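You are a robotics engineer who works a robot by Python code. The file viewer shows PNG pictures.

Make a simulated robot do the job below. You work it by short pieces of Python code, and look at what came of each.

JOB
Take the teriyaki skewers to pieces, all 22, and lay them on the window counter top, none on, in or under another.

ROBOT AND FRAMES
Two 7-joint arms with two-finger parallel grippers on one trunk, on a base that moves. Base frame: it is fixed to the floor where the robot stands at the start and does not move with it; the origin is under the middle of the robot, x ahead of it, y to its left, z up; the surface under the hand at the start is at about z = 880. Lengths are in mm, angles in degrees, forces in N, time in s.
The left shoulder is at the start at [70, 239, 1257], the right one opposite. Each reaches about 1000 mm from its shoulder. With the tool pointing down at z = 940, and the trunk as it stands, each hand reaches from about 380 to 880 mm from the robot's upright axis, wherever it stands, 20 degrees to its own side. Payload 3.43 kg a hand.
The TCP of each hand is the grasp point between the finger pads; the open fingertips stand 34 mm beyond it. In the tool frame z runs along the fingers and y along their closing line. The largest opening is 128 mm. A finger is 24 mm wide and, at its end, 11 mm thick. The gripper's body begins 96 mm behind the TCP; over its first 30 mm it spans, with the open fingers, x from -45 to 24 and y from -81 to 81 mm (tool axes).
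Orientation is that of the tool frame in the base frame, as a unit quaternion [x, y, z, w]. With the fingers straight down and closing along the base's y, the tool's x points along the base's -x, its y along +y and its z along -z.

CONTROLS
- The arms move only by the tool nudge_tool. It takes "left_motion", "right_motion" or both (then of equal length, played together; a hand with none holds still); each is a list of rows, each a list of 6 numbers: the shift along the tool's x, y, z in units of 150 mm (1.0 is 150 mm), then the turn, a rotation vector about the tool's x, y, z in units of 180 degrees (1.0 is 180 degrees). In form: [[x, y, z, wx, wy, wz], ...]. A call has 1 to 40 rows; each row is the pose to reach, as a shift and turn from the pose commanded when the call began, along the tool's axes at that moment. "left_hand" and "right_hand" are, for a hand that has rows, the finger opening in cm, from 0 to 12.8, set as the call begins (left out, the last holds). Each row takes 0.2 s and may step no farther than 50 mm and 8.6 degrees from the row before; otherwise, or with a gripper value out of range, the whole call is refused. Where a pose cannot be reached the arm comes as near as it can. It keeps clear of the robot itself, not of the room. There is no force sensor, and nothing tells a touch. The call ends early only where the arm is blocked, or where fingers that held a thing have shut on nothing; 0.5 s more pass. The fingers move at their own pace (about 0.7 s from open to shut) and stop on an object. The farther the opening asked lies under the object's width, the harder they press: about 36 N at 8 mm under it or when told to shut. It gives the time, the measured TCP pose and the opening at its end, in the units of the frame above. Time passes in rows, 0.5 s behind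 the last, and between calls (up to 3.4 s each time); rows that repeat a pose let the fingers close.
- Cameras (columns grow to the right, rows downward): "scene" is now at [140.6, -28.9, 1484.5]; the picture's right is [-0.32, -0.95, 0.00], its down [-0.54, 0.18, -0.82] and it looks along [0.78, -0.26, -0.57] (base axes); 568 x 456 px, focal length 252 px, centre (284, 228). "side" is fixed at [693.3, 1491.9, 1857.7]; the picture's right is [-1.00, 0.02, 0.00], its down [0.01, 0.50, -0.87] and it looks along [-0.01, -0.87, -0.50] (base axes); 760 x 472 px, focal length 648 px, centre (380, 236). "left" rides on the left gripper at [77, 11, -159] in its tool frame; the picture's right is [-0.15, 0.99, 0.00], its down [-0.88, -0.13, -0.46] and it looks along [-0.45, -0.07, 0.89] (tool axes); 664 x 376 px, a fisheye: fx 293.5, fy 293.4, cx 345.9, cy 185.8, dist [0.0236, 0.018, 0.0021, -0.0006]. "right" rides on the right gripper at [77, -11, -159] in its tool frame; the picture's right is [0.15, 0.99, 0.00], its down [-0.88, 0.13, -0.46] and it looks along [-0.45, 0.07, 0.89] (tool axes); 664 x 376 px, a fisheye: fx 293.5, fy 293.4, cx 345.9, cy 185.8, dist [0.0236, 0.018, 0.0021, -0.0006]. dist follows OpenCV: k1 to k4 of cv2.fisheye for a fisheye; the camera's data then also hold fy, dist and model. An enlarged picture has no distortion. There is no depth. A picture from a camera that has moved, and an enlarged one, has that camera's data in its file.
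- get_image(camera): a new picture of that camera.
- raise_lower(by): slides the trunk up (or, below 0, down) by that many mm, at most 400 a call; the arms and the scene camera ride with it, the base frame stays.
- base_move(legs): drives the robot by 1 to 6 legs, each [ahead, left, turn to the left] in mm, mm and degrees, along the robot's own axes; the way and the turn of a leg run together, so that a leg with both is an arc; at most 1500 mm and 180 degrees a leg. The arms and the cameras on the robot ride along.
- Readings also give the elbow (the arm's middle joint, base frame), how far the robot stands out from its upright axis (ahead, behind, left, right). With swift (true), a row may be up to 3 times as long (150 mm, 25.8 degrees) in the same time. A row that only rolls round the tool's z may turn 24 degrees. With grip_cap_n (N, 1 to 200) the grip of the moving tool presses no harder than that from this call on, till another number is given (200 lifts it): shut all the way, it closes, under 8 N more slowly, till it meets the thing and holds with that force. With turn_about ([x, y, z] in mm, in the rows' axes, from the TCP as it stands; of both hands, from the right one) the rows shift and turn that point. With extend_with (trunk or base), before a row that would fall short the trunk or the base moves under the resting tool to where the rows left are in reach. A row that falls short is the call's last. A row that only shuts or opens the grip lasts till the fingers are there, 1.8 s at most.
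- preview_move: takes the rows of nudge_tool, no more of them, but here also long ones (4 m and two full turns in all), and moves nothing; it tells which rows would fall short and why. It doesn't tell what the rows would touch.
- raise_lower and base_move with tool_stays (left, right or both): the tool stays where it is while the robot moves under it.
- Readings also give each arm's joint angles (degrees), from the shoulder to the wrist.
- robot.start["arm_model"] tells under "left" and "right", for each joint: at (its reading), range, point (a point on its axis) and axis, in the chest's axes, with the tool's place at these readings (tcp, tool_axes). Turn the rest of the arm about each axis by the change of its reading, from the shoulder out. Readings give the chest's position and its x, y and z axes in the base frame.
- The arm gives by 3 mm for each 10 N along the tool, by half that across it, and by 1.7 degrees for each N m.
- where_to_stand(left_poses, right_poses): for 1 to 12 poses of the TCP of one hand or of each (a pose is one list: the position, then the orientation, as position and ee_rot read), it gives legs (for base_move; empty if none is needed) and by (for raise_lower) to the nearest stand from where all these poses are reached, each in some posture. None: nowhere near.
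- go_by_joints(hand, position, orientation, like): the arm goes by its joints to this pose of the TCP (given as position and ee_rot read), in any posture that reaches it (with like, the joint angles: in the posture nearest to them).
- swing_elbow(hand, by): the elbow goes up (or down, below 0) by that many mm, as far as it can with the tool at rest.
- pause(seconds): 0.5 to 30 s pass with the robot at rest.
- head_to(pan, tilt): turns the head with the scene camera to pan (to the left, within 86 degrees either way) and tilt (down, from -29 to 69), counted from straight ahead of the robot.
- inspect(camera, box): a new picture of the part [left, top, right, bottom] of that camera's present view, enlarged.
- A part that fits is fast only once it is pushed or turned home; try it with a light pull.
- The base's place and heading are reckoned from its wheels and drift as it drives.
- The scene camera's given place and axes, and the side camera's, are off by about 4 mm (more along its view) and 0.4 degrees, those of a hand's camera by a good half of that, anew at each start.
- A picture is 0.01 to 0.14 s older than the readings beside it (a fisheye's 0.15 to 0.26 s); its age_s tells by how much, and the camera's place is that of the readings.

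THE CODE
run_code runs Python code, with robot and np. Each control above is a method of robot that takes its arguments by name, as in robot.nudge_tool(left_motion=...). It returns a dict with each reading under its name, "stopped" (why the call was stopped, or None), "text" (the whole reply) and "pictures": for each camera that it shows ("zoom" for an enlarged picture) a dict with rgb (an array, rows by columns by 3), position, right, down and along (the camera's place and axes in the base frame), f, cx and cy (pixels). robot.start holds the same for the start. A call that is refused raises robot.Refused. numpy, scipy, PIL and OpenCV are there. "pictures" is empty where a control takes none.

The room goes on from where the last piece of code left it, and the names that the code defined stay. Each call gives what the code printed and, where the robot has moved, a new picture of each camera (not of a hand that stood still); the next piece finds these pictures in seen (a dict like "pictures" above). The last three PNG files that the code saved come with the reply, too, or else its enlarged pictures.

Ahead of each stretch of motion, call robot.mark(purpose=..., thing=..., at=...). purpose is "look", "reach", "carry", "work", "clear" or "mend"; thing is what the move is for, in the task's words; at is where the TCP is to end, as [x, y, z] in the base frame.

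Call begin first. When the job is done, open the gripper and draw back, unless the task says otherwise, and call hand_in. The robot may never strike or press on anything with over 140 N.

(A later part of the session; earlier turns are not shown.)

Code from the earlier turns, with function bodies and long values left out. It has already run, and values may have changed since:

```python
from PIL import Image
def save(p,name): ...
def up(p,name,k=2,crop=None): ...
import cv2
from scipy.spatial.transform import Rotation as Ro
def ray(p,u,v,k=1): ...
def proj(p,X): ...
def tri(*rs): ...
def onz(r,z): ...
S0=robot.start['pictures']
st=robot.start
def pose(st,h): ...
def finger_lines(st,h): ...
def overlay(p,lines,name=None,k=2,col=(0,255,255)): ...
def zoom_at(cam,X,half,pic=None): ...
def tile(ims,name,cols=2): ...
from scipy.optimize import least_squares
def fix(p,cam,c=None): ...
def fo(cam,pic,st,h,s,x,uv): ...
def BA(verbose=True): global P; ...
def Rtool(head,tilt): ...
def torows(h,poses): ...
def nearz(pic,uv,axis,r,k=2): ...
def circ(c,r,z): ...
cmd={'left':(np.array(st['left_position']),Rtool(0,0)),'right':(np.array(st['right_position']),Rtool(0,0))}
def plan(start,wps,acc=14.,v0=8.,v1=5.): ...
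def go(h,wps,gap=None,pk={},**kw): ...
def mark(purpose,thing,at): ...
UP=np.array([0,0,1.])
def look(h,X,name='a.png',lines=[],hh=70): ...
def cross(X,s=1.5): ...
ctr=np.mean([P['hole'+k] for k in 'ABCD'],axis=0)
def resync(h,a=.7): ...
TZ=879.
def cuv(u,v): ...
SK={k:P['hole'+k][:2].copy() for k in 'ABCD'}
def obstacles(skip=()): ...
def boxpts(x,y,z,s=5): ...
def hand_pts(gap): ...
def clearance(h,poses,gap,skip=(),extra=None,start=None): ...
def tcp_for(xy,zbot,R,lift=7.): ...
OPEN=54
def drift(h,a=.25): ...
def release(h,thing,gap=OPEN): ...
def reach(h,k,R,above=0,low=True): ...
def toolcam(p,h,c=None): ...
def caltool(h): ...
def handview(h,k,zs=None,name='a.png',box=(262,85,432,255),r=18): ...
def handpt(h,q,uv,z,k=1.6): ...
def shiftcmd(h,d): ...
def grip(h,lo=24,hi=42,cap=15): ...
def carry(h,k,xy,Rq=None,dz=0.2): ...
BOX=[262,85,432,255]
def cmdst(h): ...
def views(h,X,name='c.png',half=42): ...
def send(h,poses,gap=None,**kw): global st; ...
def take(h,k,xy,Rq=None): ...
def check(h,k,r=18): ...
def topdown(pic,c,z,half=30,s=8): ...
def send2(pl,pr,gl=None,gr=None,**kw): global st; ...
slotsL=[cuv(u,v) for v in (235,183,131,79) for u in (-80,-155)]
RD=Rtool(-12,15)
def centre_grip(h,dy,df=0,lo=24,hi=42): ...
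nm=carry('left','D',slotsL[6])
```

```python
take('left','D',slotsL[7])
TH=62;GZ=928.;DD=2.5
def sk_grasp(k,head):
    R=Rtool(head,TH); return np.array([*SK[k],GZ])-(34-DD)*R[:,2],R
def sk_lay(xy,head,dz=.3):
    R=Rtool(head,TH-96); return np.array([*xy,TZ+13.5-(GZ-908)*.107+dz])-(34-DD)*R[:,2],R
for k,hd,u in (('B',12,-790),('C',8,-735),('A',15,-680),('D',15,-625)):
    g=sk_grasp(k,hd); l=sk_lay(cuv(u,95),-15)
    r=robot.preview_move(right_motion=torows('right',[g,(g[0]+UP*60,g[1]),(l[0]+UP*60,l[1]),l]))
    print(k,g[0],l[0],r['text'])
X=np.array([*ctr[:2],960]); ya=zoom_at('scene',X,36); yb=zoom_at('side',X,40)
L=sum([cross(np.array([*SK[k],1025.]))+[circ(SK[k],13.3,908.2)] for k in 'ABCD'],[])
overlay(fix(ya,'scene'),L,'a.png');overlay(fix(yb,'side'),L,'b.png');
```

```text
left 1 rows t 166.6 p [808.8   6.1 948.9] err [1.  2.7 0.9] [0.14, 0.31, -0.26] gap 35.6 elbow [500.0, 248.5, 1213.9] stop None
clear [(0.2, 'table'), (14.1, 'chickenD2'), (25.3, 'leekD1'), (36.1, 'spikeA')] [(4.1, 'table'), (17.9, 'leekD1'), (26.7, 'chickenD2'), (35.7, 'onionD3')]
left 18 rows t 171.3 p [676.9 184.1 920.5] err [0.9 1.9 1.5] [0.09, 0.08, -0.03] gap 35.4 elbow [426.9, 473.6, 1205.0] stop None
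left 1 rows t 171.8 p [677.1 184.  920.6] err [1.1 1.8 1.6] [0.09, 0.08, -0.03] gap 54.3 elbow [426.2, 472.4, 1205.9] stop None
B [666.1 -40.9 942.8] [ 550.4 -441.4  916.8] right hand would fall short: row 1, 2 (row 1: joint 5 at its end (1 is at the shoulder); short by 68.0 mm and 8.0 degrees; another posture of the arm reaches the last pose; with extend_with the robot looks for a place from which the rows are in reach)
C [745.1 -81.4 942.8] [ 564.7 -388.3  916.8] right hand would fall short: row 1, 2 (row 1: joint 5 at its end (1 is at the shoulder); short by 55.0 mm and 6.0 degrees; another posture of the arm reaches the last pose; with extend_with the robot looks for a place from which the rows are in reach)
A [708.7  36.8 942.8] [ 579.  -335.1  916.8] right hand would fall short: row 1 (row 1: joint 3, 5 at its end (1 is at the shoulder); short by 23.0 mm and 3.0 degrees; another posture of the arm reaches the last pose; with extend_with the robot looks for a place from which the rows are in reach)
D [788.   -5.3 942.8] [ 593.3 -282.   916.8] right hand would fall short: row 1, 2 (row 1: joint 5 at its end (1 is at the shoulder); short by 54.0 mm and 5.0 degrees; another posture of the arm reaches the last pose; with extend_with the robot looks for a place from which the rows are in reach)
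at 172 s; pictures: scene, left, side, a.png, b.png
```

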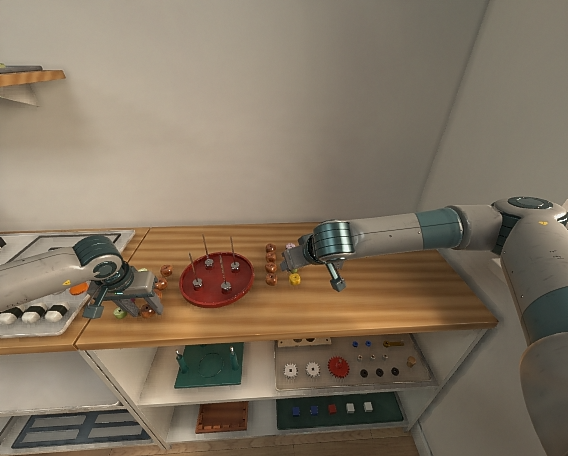

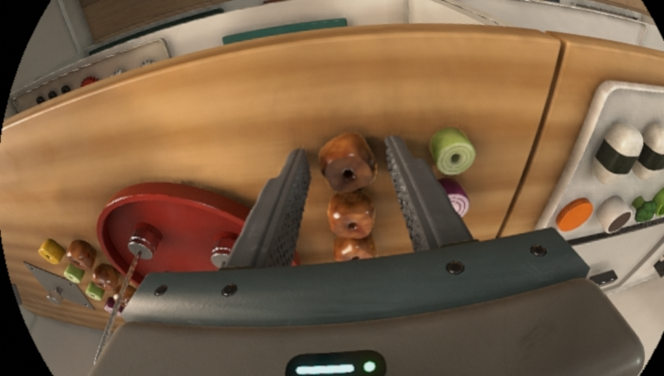

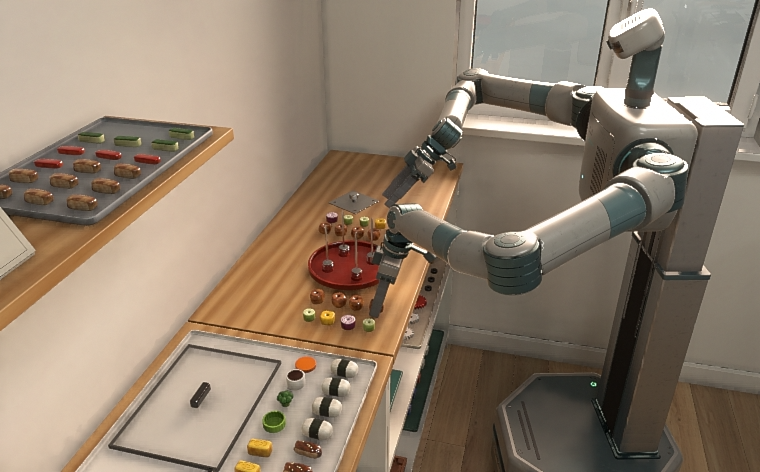

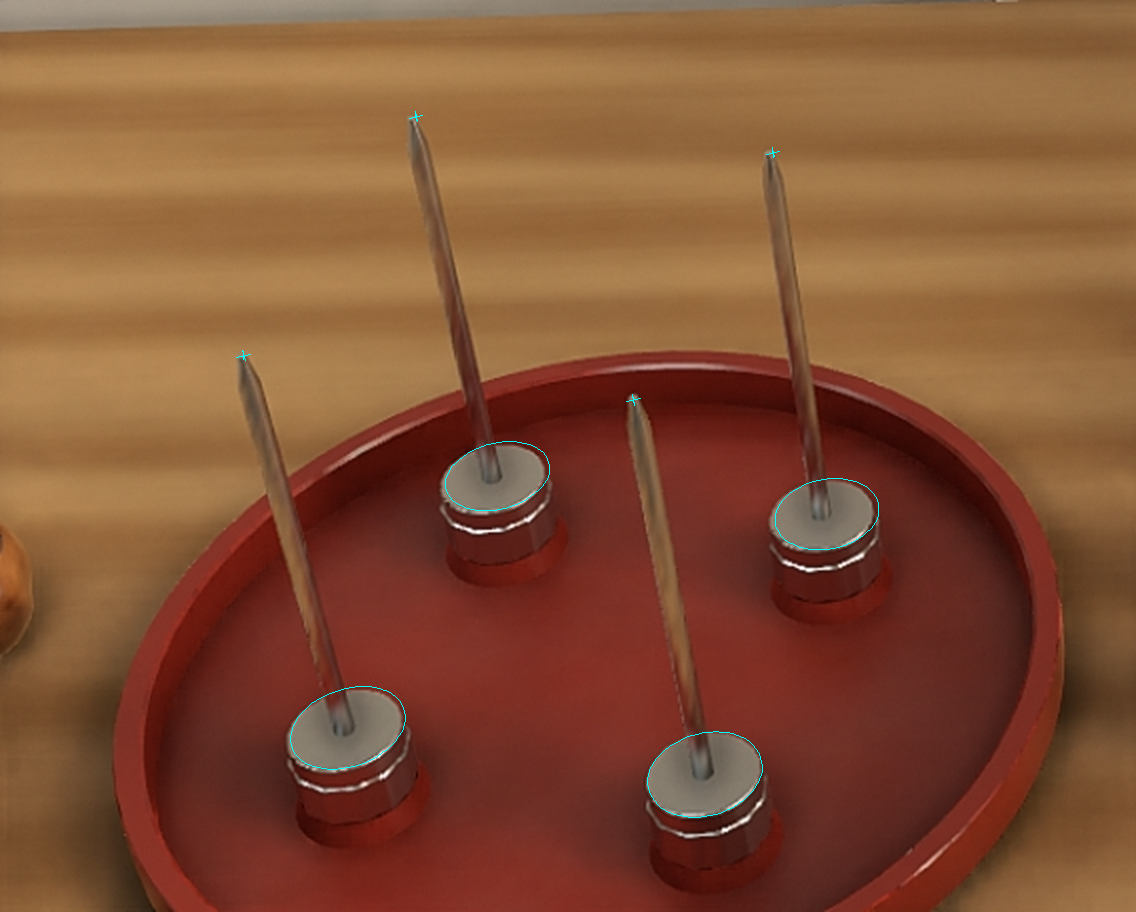

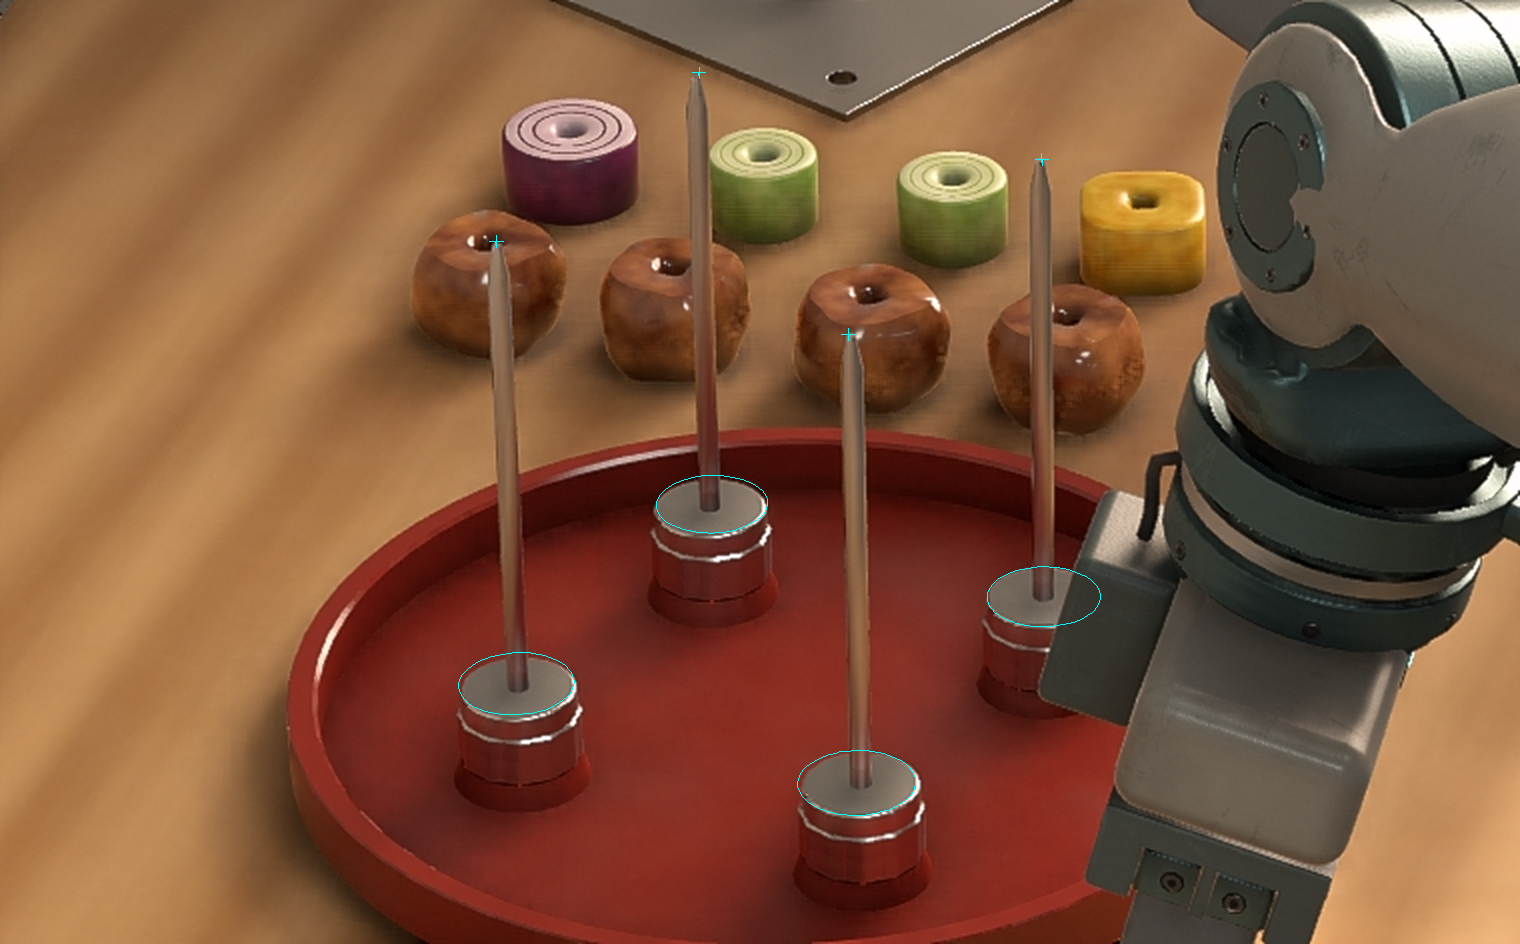

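```python
AM=robot.start['arm_model']
def fk(h,q):
    m=AM[h];R=np.eye(3);t=np.zeros(3);pts_=[]
    for j in range(7):
        p=np.array(m['point'][j]);pts_.append(R@p+t)
        Rj=Ro.from_rotvec(np.array(m['axis'][j])*np.radians(q[j]-m['at'][j])).as_matrix()
        t=R@(p-Rj@p)+t;R=R@Rj
    C=np.array(st['chest axes']).T;c=np.array(st['chest position'])
    return c+C@(R@np.array(m['tcp'])+t),C@R@np.array(m['tool_axes']).T,[c+C@p for p in pts_]
def ik(h,p,R,q0,w=.02):
    lo,hi=np.array(AM[h]['range']).T
    def res(q):
        a,B,_=fk(h,q);return np.r_[a-p,np.degrees(Ro.from_matrix(B@R.T).as_rotvec())*5,w*(q-q0)]
    s=least_squares(res,np.clip(q0,lo+3.1,hi-3.1),bounds=(lo+3,hi-3));return s.x,np.linalg.norm(s.fun[:6])
q0=np.array(st['right_joint angles']);print(q0,fk('right',q0)[0],st['right_position'])
for k in 'BCAD':
  for hd in (40,50,60):
    g=sk_grasp(k,hd); l=sk_lay(cuv(-700,95),-15)
    seq=[g,(g[0]+UP*60,g[1]),(l[0]+UP*60,l[1]),l]
    r=robot.preview_move(right_motion=torows('right',seq))
    q,e=ik('right',*g,q0)
    print(k,hd,q,round(e,1),fk('right',q)[2][3],r['text'][:110])
for u in (-790,-625):
    l=sk_lay(cuv(u,95),-15);q,e=ik('right',*l,q0);print(u,q,e,fk('right',q)[2][3])
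```

```text
[  84.2   52.7  -95.4  126.7 -138.2   72.5 -102.1] [ 625.3 -233.8 1004.3] [629.4, -234.4, 1000.9]
B 40 [  58.5   40.3  -80.6  111.8 -161.    38.7 -127.2] 0.0 [ 369.3 -492.2 1079.5] every row is in reach
B 50 [  73.3   42.2  -99.3  106.9 -159.    21.  -122.6] 0.0 [ 393.6 -503.1 1153.8] every row is in reach
B 60 [  83.8   40.4 -113.4  100.5 -155.8    3.8 -123.1] 0.0 [ 412.7 -494.  1206. ] every row is in reach
C 40 [  73.5   40.2  -97.1   97.1 -158.1   22.  -119.7] 0.0 [ 402.7 -491.4 1153.3] every row is in reach
C 50 [  83.1   39.  -111.4   90.9 -153.2    4.6 -121.2] 0.0 [ 418.5 -485.2 1202. ] every row is in reach
C 60 [  88.7   35.7 -121.5   82.8 -161.   -12.4 -112.6] 0.0 [ 433.8 -467.  1230.9] right hand would fall short: row 3, 4 (row 3: joint 3, 5 at its end (1 is at the shoulder); short by 252.0 mm 
A 40 [  62.8   28.7  -83.5  101.1 -161.    39.6 -125. ] 0.0 [ 419.8 -416.7 1080.4] every row is in reach
A 50 [  74.7   30.4  -99.2   96.7 -156.6   22.3 -121.8] 0.0 [ 441.  -428.2 1149.1] every row is in reach
A 60 [  83.9   28.7 -112.8   90.4 -153.     4.5 -121.3] 0.0 [ 457.1 -418.4 1202.3] every row is in reach
D 40 [  74.9   28.5  -97.6   86.4 -155.8   22.9 -119.3] 0.0 [ 447.5 -415.2 1149.7] every row is in reach
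D 50 [  83.5   27.2 -111.9   80.4 -150.3    5.  -119.4] 0.0 [ 461.4 -408.  1199.4] every row is in reach
D 60 [  87.9   24.1 -121.5   72.  -159.5  -12.6 -108.5] 0.0 [ 471.8 -388.9 1224.1] right hand would fall short: row 3, 4 (row 3: joint 3, 5 at its end (1 is at the shoulder); short by 316.0 mm 
-790 [  73.1   50.9  -83.3   69.6  -78.6  108.5 -144.8] 0.01517188718184525 [ 354.1 -551.3 1173.9]
-625 [  72.6   36.1  -80.    68.6  -77.6  107.5 -130.4] 0.014998624349598992 [ 420.2 -465.9 1152.2]
at 172 s; pictures: scene, side
```

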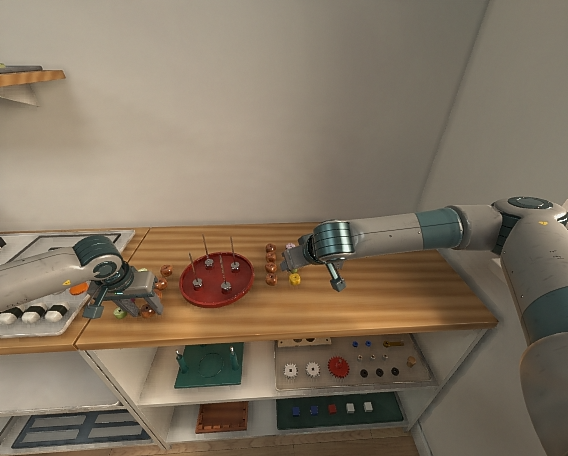

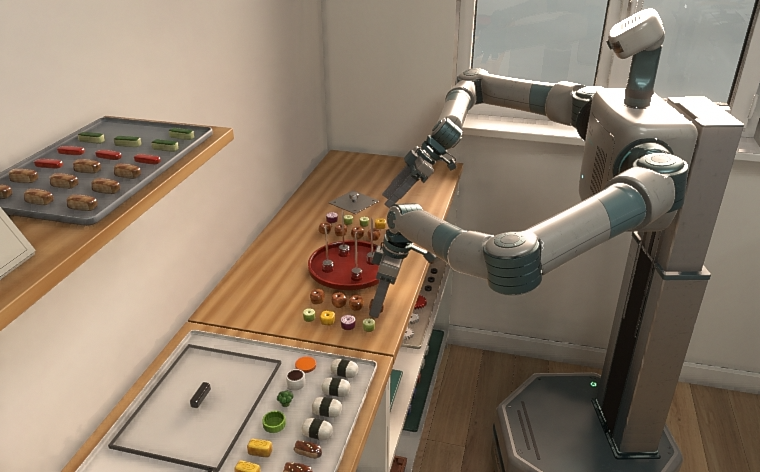

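```python
TH=56;GZ=927.;DD=1.5
SG=30
def sk_reach_plan(k,hd,start,first=False):
    T,R=sk_grasp(k,hd); f=np.cross(R[:,1],UP); pre=T-f*55+UP*30
    if first: w=[(pre,R,45,(50,35)),(T,R,20,0)]
    else: w=[(start[0]+UP*85,start[1],40,(55,40)),(pre+UP*10,R,45,(50,35)),(T,R,20,0)]
    return plan(start,w)
for k,hd,u in (('B',38,-790),('C',32,-735),('A',38,-680),('D',32,-625)):
    g=sk_grasp(k,hd); l=sk_lay(cuv(u,90),-15)
    q,e=ik('right',*g,q0);print(k,q,round(e,1),fk('right',q)[2][3])
    q,e=ik('right',*l,q);print(u,q,round(e,1),fk('right',q)[2][3])
    ps=sk_reach_plan(k,hd,cmd['right'],True)
    pc=plan(g,[(g[0]+UP*75,g[1],20,(35,30)),(l[0]+UP*60,l[1],45,(40,35)),(l[0],l[1],20,0)])
    print(len(ps),len(pc),robot.preview_move(right_motion=torows('right',(ps+pc)[:40]))['text'],clearance('right',ps,SG))
```

```text
B [  73.7   38.9  -97.5  112.2 -159.2   41.5 -114.1] 0.0 [ 408.7 -483.1 1153. ]
-790 [  74.2   47.9  -87.    62.8  -75.1  112.  -148. ] 0.0 [ 370.5 -535.2 1173. ]
11 24 every row is in reach [(12.0, 'sockB'), (12.4, 'spikeB'), (18.2, 'tray'), (37.2, 'table')]
C [  75.9   37.8  -97.5  100.1 -154.1   36.  -116.3] 0.0 [ 416.9 -476.2 1164.7]
-735 [  73.1   43.7  -84.1   64.   -74.8  112.  -142.1] 0.0 [ 389.1 -511.9 1162.9]
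10 24 every row is in reach [(12.0, 'sockC'), (12.4, 'spikeC'), (18.2, 'tray'), (37.2, 'table')]
A [  75.1   27.   -97.3  101.  -156.5   41.9 -114.1] 0.0 [ 452.3 -405.  1150.3]
-680 [  72.3   38.9  -81.6   63.6  -74.9  112.  -137.2] 0.0 [ 408.9 -483.  1153.2]
11 24 every row is in reach [(-2.4, 'spikeB'), (12.0, 'sockA'), (12.4, 'spikeA'), (18.2, 'tray')]
D [  76.9   25.9  -97.6   88.5 -151.3   36.2 -116.7] 0.0 [ 458.4 -397.3 1161.6]
-625 [  72.8   33.5  -81.7   61.8  -74.   111.1 -133.6] 0.0 [ 429.8 -449.  1149.7]
11 24 every row is in reach [(-2.5, 'spikeB'), (-1.0, 'spikeC'), (12.0, 'sockD'), (12.4, 'spikeD')]
at 172 s; pictures: scene, side
```

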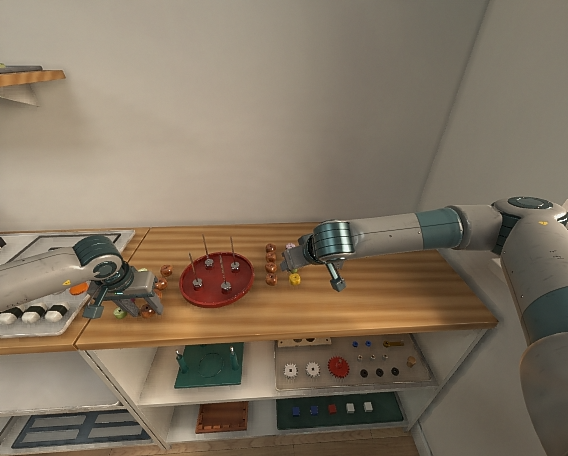

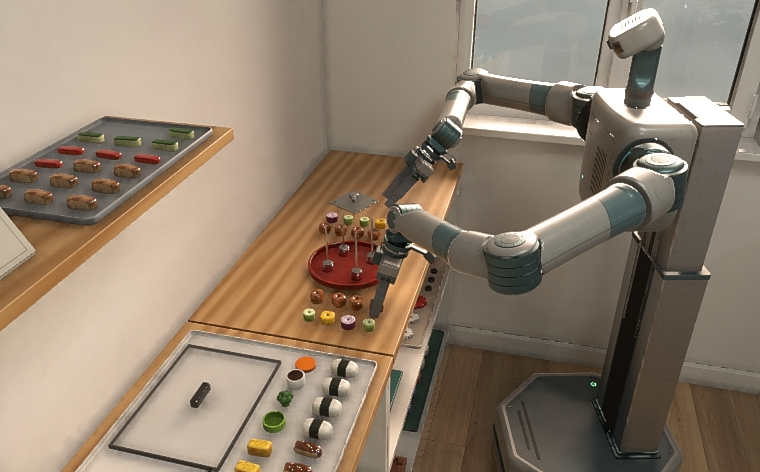

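```python
TH=58
for k,d in (('A',(0,.4)),('B',(.2,.2)),('C',(.5,.4)),('D',(0,.6))): SK[k]=SK[k]+np.array(d)
pr=sk_reach_plan('B',41,cmd['right'],True)
p0,R0=cmd['left']; pl=plan(cmd['left'],[(p0+UP*85,R0,40,(45,45)),(np.array([590,225,1090]),R0,40,0)])
print(clearance('left',pl,OPEN),clearance('right',pr,SG),robot.preview_move(right_motion=torows('right',pr))['text'])
mark('reach','skewer',pr[-1][0])
send2(pl,pr,gr=SG)
def skcheck(k,h='right'):
    z=robot.inspect(camera=h,box=BOX)['pictures']['zoom']; q=toolcam(z,h); p,R=cmd[h]
    L=[circ(SK[k],13.3,908.2),[np.array([*SK[k],908.2]),np.array([*SK[k],990.])]]+cross(np.array([*SK[k],GZ]))
    overlay(q,[[R.T@(X-p) for X in l] for l in L],'a.png',k=1.3); views(h,np.array([*SK[k],935]),half=36); return q
q=skcheck('B')
```

```text
[(7.5, 'table'), (8.0, 'chickenD0'), (17.9, 'leekD1'), (26.7, 'chickenD2')] [(11.8, 'sockB'), (12.4, 'spikeB'), (18.0, 'tray'), (37.0, 'table')] every row is in reach
left 12 p [ 591.8  228.5 1092. ] err [1.8 3.5 2. ] [0.09, 0.08, -0.03] gap 54.3 elbow [375.0, 540.6, 1292.9]
right 12 p [674.7 -51.4 945.3] err [2.  1.6 1.1] [-0.11, 0.12, -0.07] gap 29.9 elbow [390.6, -491.1, 1125.9]
at 175 s; pictures: scene, right, left, side, a.png, c.png
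```

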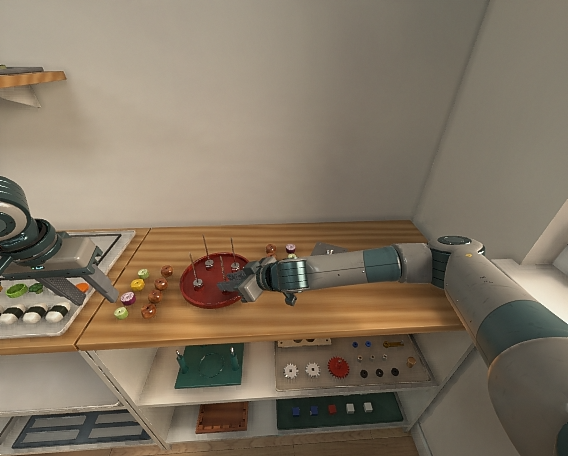

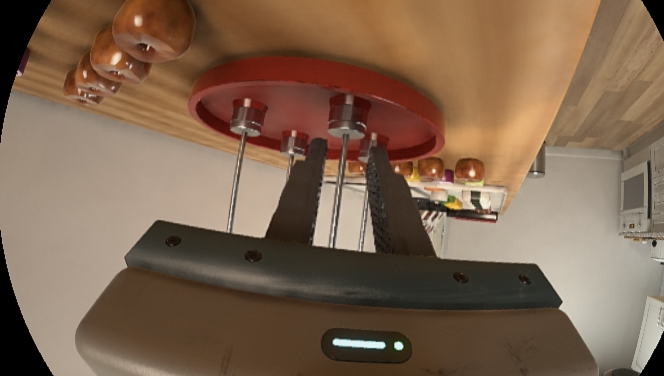

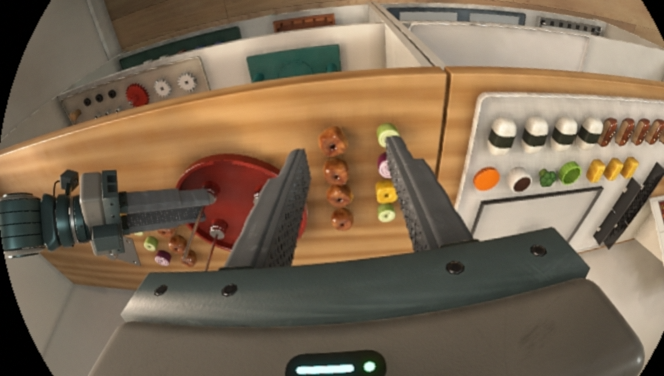

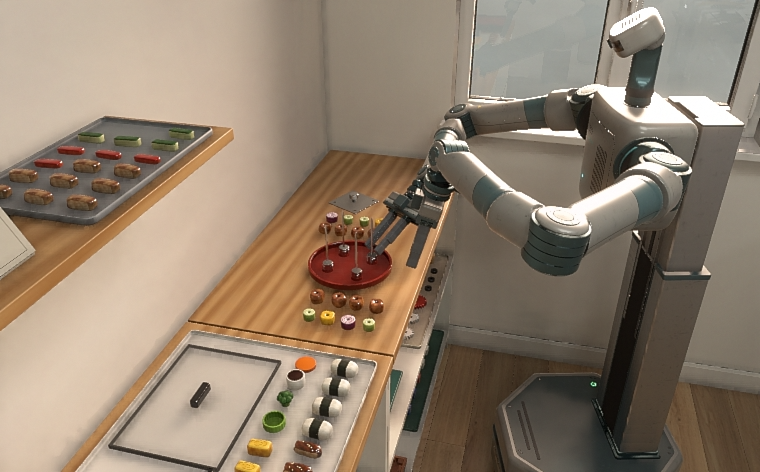

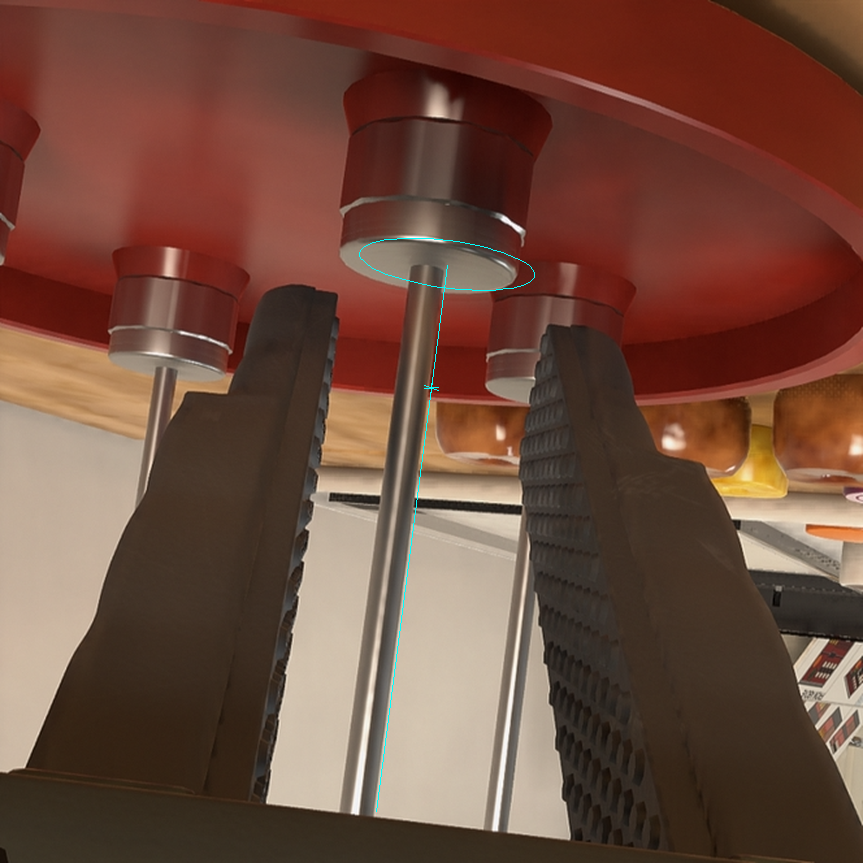

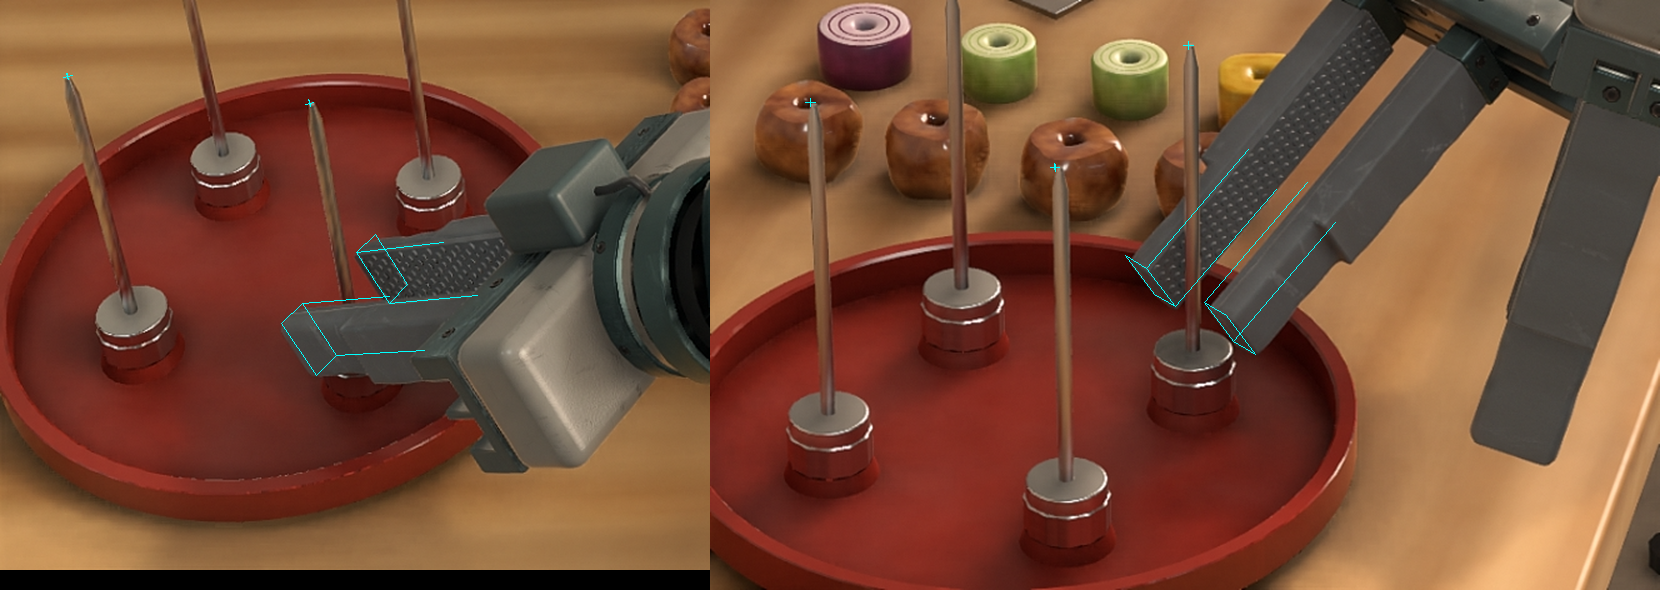

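```python
def rod_grip(dy,df=0):
    h='right';T,R=cmd[h]
    if abs(dy)>.5 or abs(df)>.5:
        f=np.cross(R[:,1],UP); shiftcmd(h,-(R[:,1]*dy+f*df)); send(h,[(T,R)],gap=15)
    r=send(h,[(T,R)],gap=0,grip_cap_n=25); assert 1<r['right_finger_gap']<8
rod_grip(-2.0)
T,R=cmd['right']; Tg=T.copy()
mark('work','skewer',T+UP*45)
send('right',[(T+UP*3,R),(T+UP*7,R)])
q=skcheck('B')
```

```text
right 1 rows t 176.5 p [674.5 -54.3 944.5] err [ 1.8 -1.3  0.3] [0.13, 0.21, -0.06] gap 14.8 elbow [393.1, -497.5, 1126.5] stop None
right 1 rows t 177.7 p [674.2 -54.2 944.5] err [ 1.5 -1.2  0.3] [-0.1, 0.07, 0.2] gap 4.0 elbow [393.0, -490.3, 1131.0] stop None
right 2 rows t 178.5 p [676.  -54.2 944.9] err [ 3.3 -1.2 -6.3] [-0.7, 0.94, 0.21] gap 4.0 elbow [391.6, -493.8, 1133.1] stop None
at 179 s; pictures: scene, right, side, a.png, c.png
```

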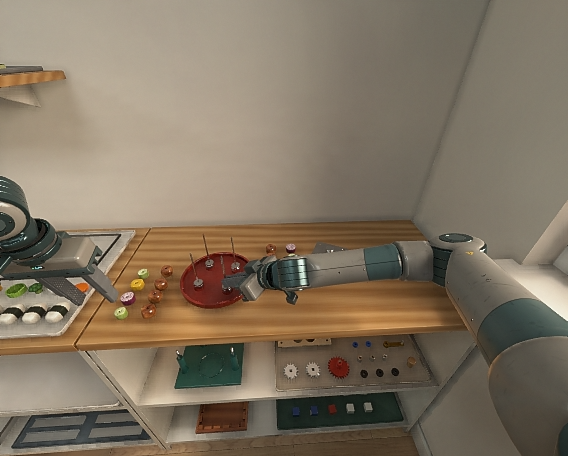

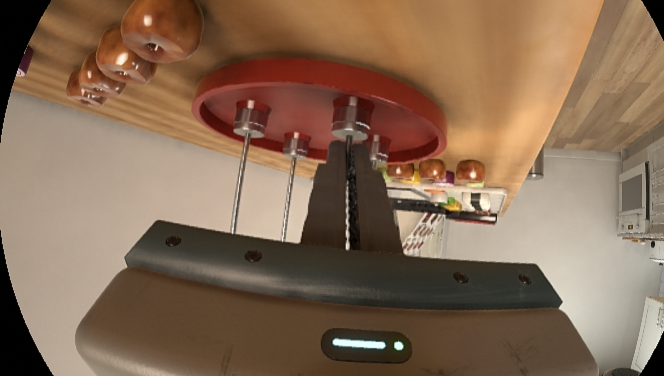

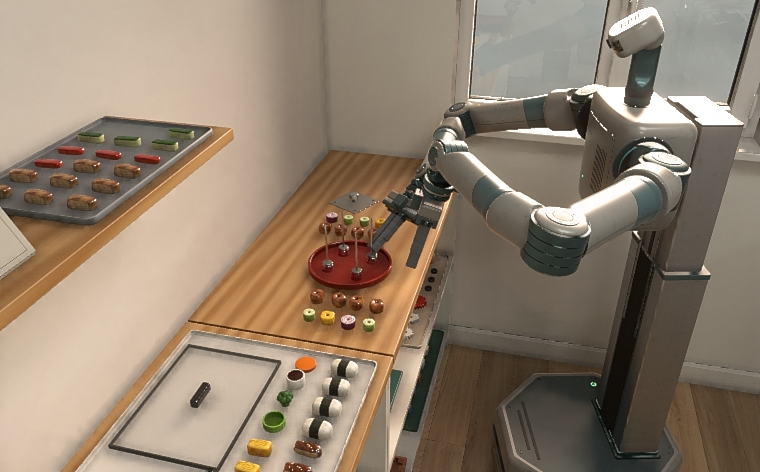

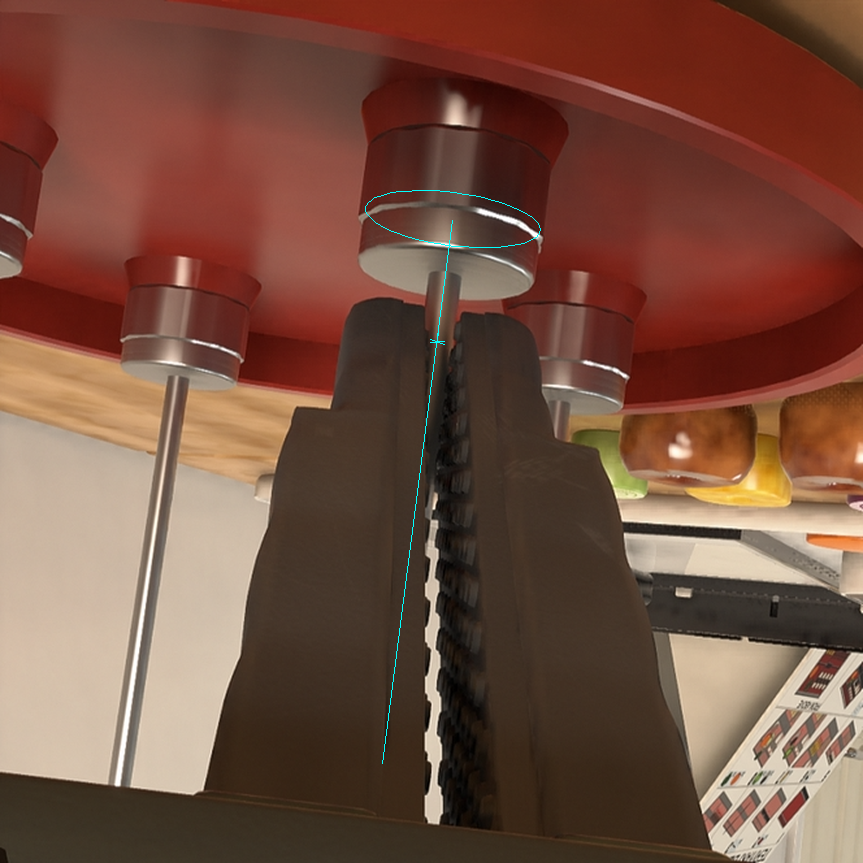

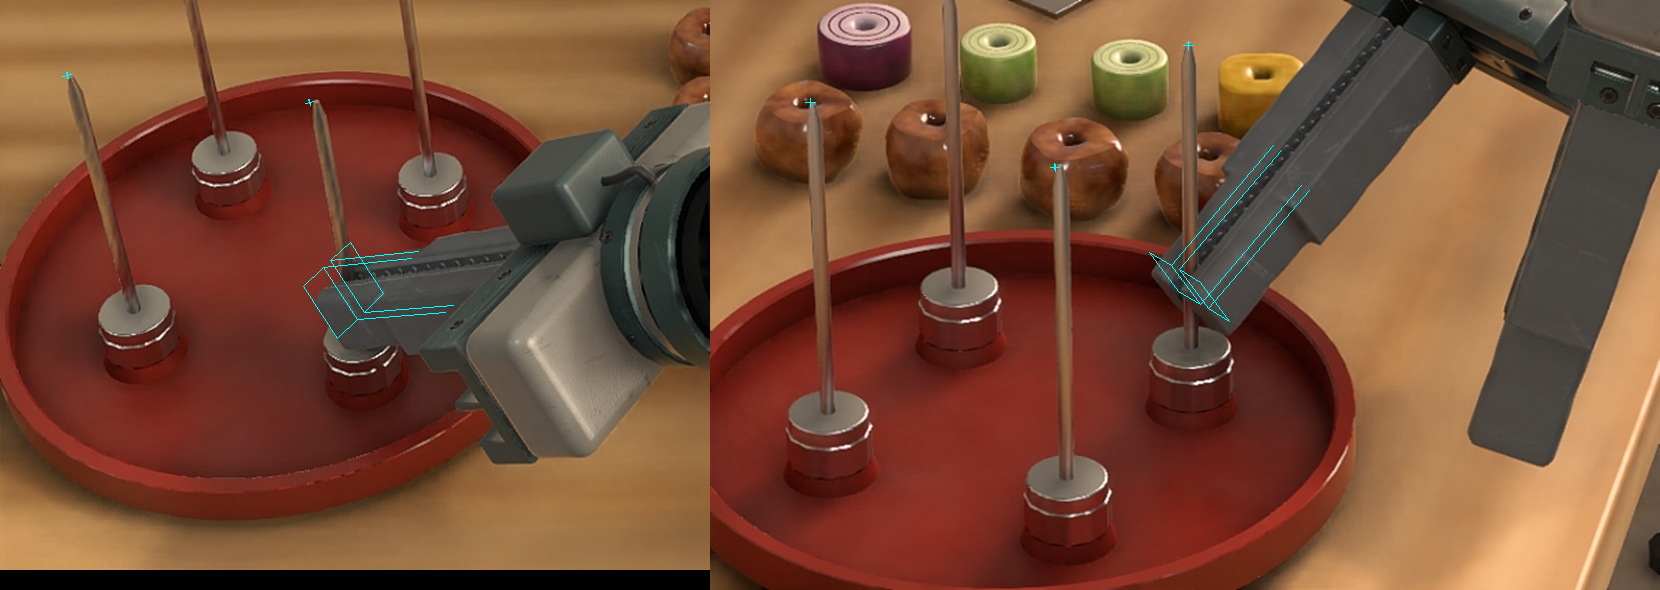

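```python
X=np.array([*ctr[:2],960]); yb2=zoom_at('side',X,40)
def flow(a,b,ptsl,w=14):
    A=cv2.cvtColor(np.asarray(a['rgb']).astype('uint8'),cv2.COLOR_RGB2GRAY);B=cv2.cvtColor(np.asarray(b['rgb']).astype('uint8'),cv2.COLOR_RGB2GRAY)
    p=np.array(list(ptsl.values()),'float32').reshape(-1,1,2)/2
    p2,s,_=cv2.calcOpticalFlowPyrLK(A,B,p,None,winSize=(2*w+1,2*w+1),maxLevel=2)
    print({k:((y-x)[0]*1750/a['f']).round(2).tolist() for k,x,y in zip(ptsl,p.astype(float),p2.astype(float))})
FP={'sockA':(862,830),'sockD':(520,735),'sockC':(712,555),'tipB':(1041,175),'tipC':(697,90),'rimL':(300,720),'onion':(570,160)}
flow(yb,yb2,FP)
up(yb2,'b.png')
z=robot.inspect(camera='right',box=[318,85,386,153])['pictures']['zoom'];up(z,'a.png',1.3)
z=robot.inspect(camera='right',box=[222,88,282,148])['pictures']['zoom'];up(z,'c.png',1.3)
print(st['text'])
```

```text
{'sockA': [-0.09, -0.6], 'sockD': [-0.52, -0.13], 'sockC': [-0.65, -0.42], 'tipB': [-0.56, -1.16], 'tipC': [-0.89, -0.38], 'rimL': [-0.27, -0.17], 'onion': [-0.0, 0.0]}
clock: 178.5
left_position: [592.2, 227.1, 1091.9]
left_ee_rot: [0.104, 0.986, -0.013, 0.128]
left_finger_gap: 54.3
left_joint angles: [96.5, 48.8, -87.8, 117.3, -95.6, 86.1, -123.4]
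left_elbow: [373.7, 536.6, 1293.2]
right_position: [676.0, -54.2, 944.9]
right_ee_rot: [-0.309, 0.823, 0.168, 0.445]
right_finger_gap: 4.0
right_joint angles: [69.1, 40.6, -91.3, 111.9, -155.5, 38.7, -123.6]
right_elbow: [391.6, -493.8, 1133.1]
right joints allow a turn about the tool's z of: [280.0, -60.0]
trunk travel left (down, up): [-737.0, 203.0]
robot x, y, heading: [-1.2, -1.0, 0.1]
stands out: [710.0, 299.0, 611.0, 562.0]
chest position: [6.1, 0.5, 1257.7]
chest axes: [[1.0, 0.0001, -0.0053], [-0.0001, 1.0, -0.0002], [0.0053, 0.0002, 1.0]]
head pan, tilt: [-18.6, 34.5]
at 179 s; pictures: b.png, a.png, c.png
```

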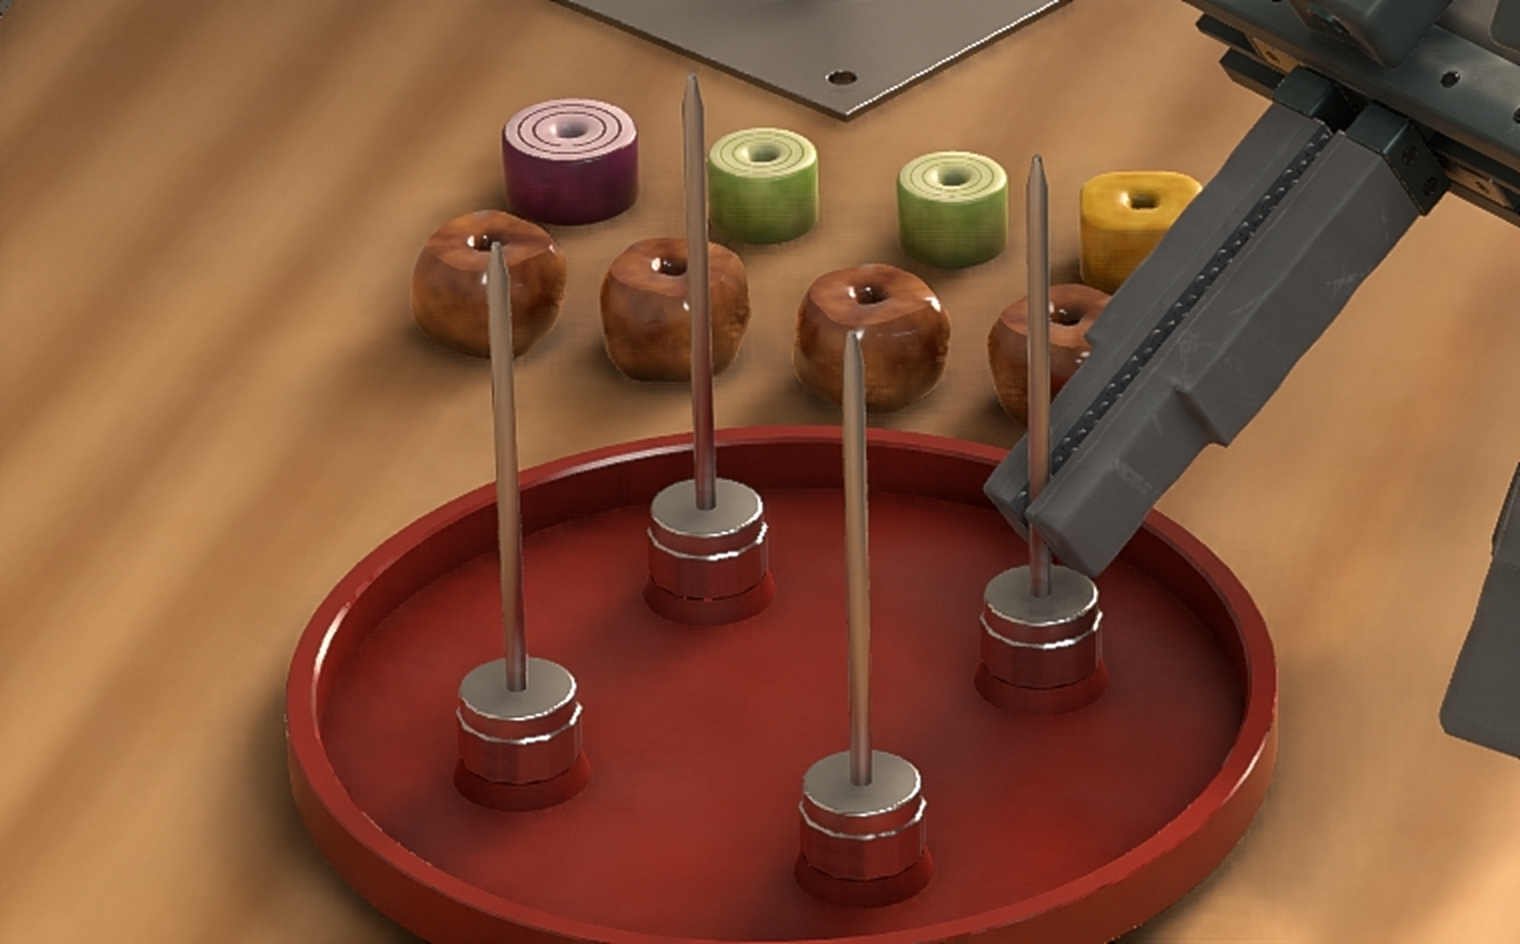

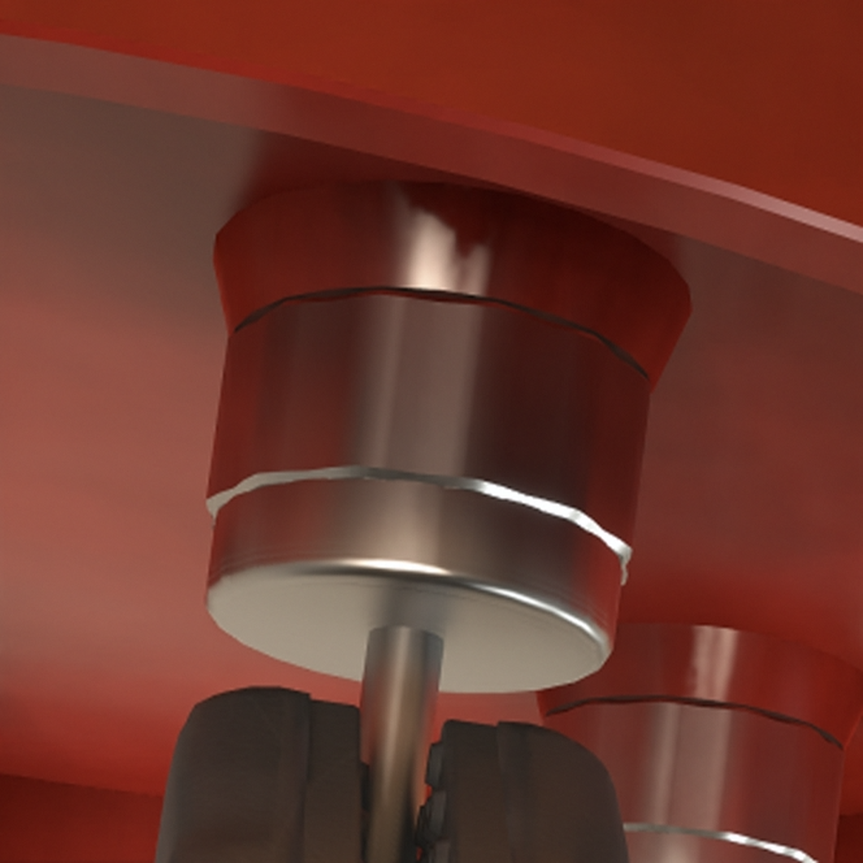

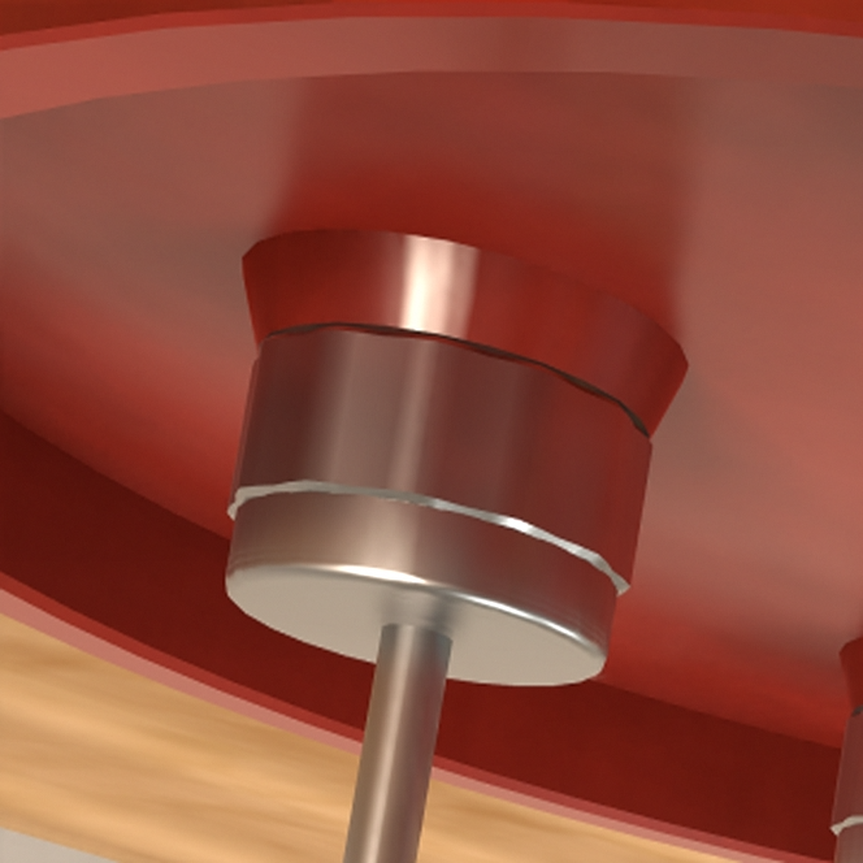

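```python
z=robot.inspect(camera='right',box=[395,200,460,265])['pictures']['zoom']
Image.fromarray(np.asarray(z['rgb']).astype('uint8')).rotate(180).resize((1100,1100),Image.LANCZOS).save('a.png')
im=Image.fromarray(np.asarray(S0['left']['rgb']).astype('uint8')).crop((584,260,664,376)).rotate(180);im=im.resize((560,812),Image.LANCZOS)
im2=Image.fromarray(np.asarray(S0['right']['rgb']).astype('uint8')).crop((584,300,664,376)).rotate(180);im2=im2.resize((560,532),Image.LANCZOS)
tile([im,im2],'b.png')
z=robot.inspect(camera='side',box=[316,238,386,286])['pictures']['zoom'];up(z,'c.png')
```

```text
at 179 s; pictures: a.png, b.png, c.png
```

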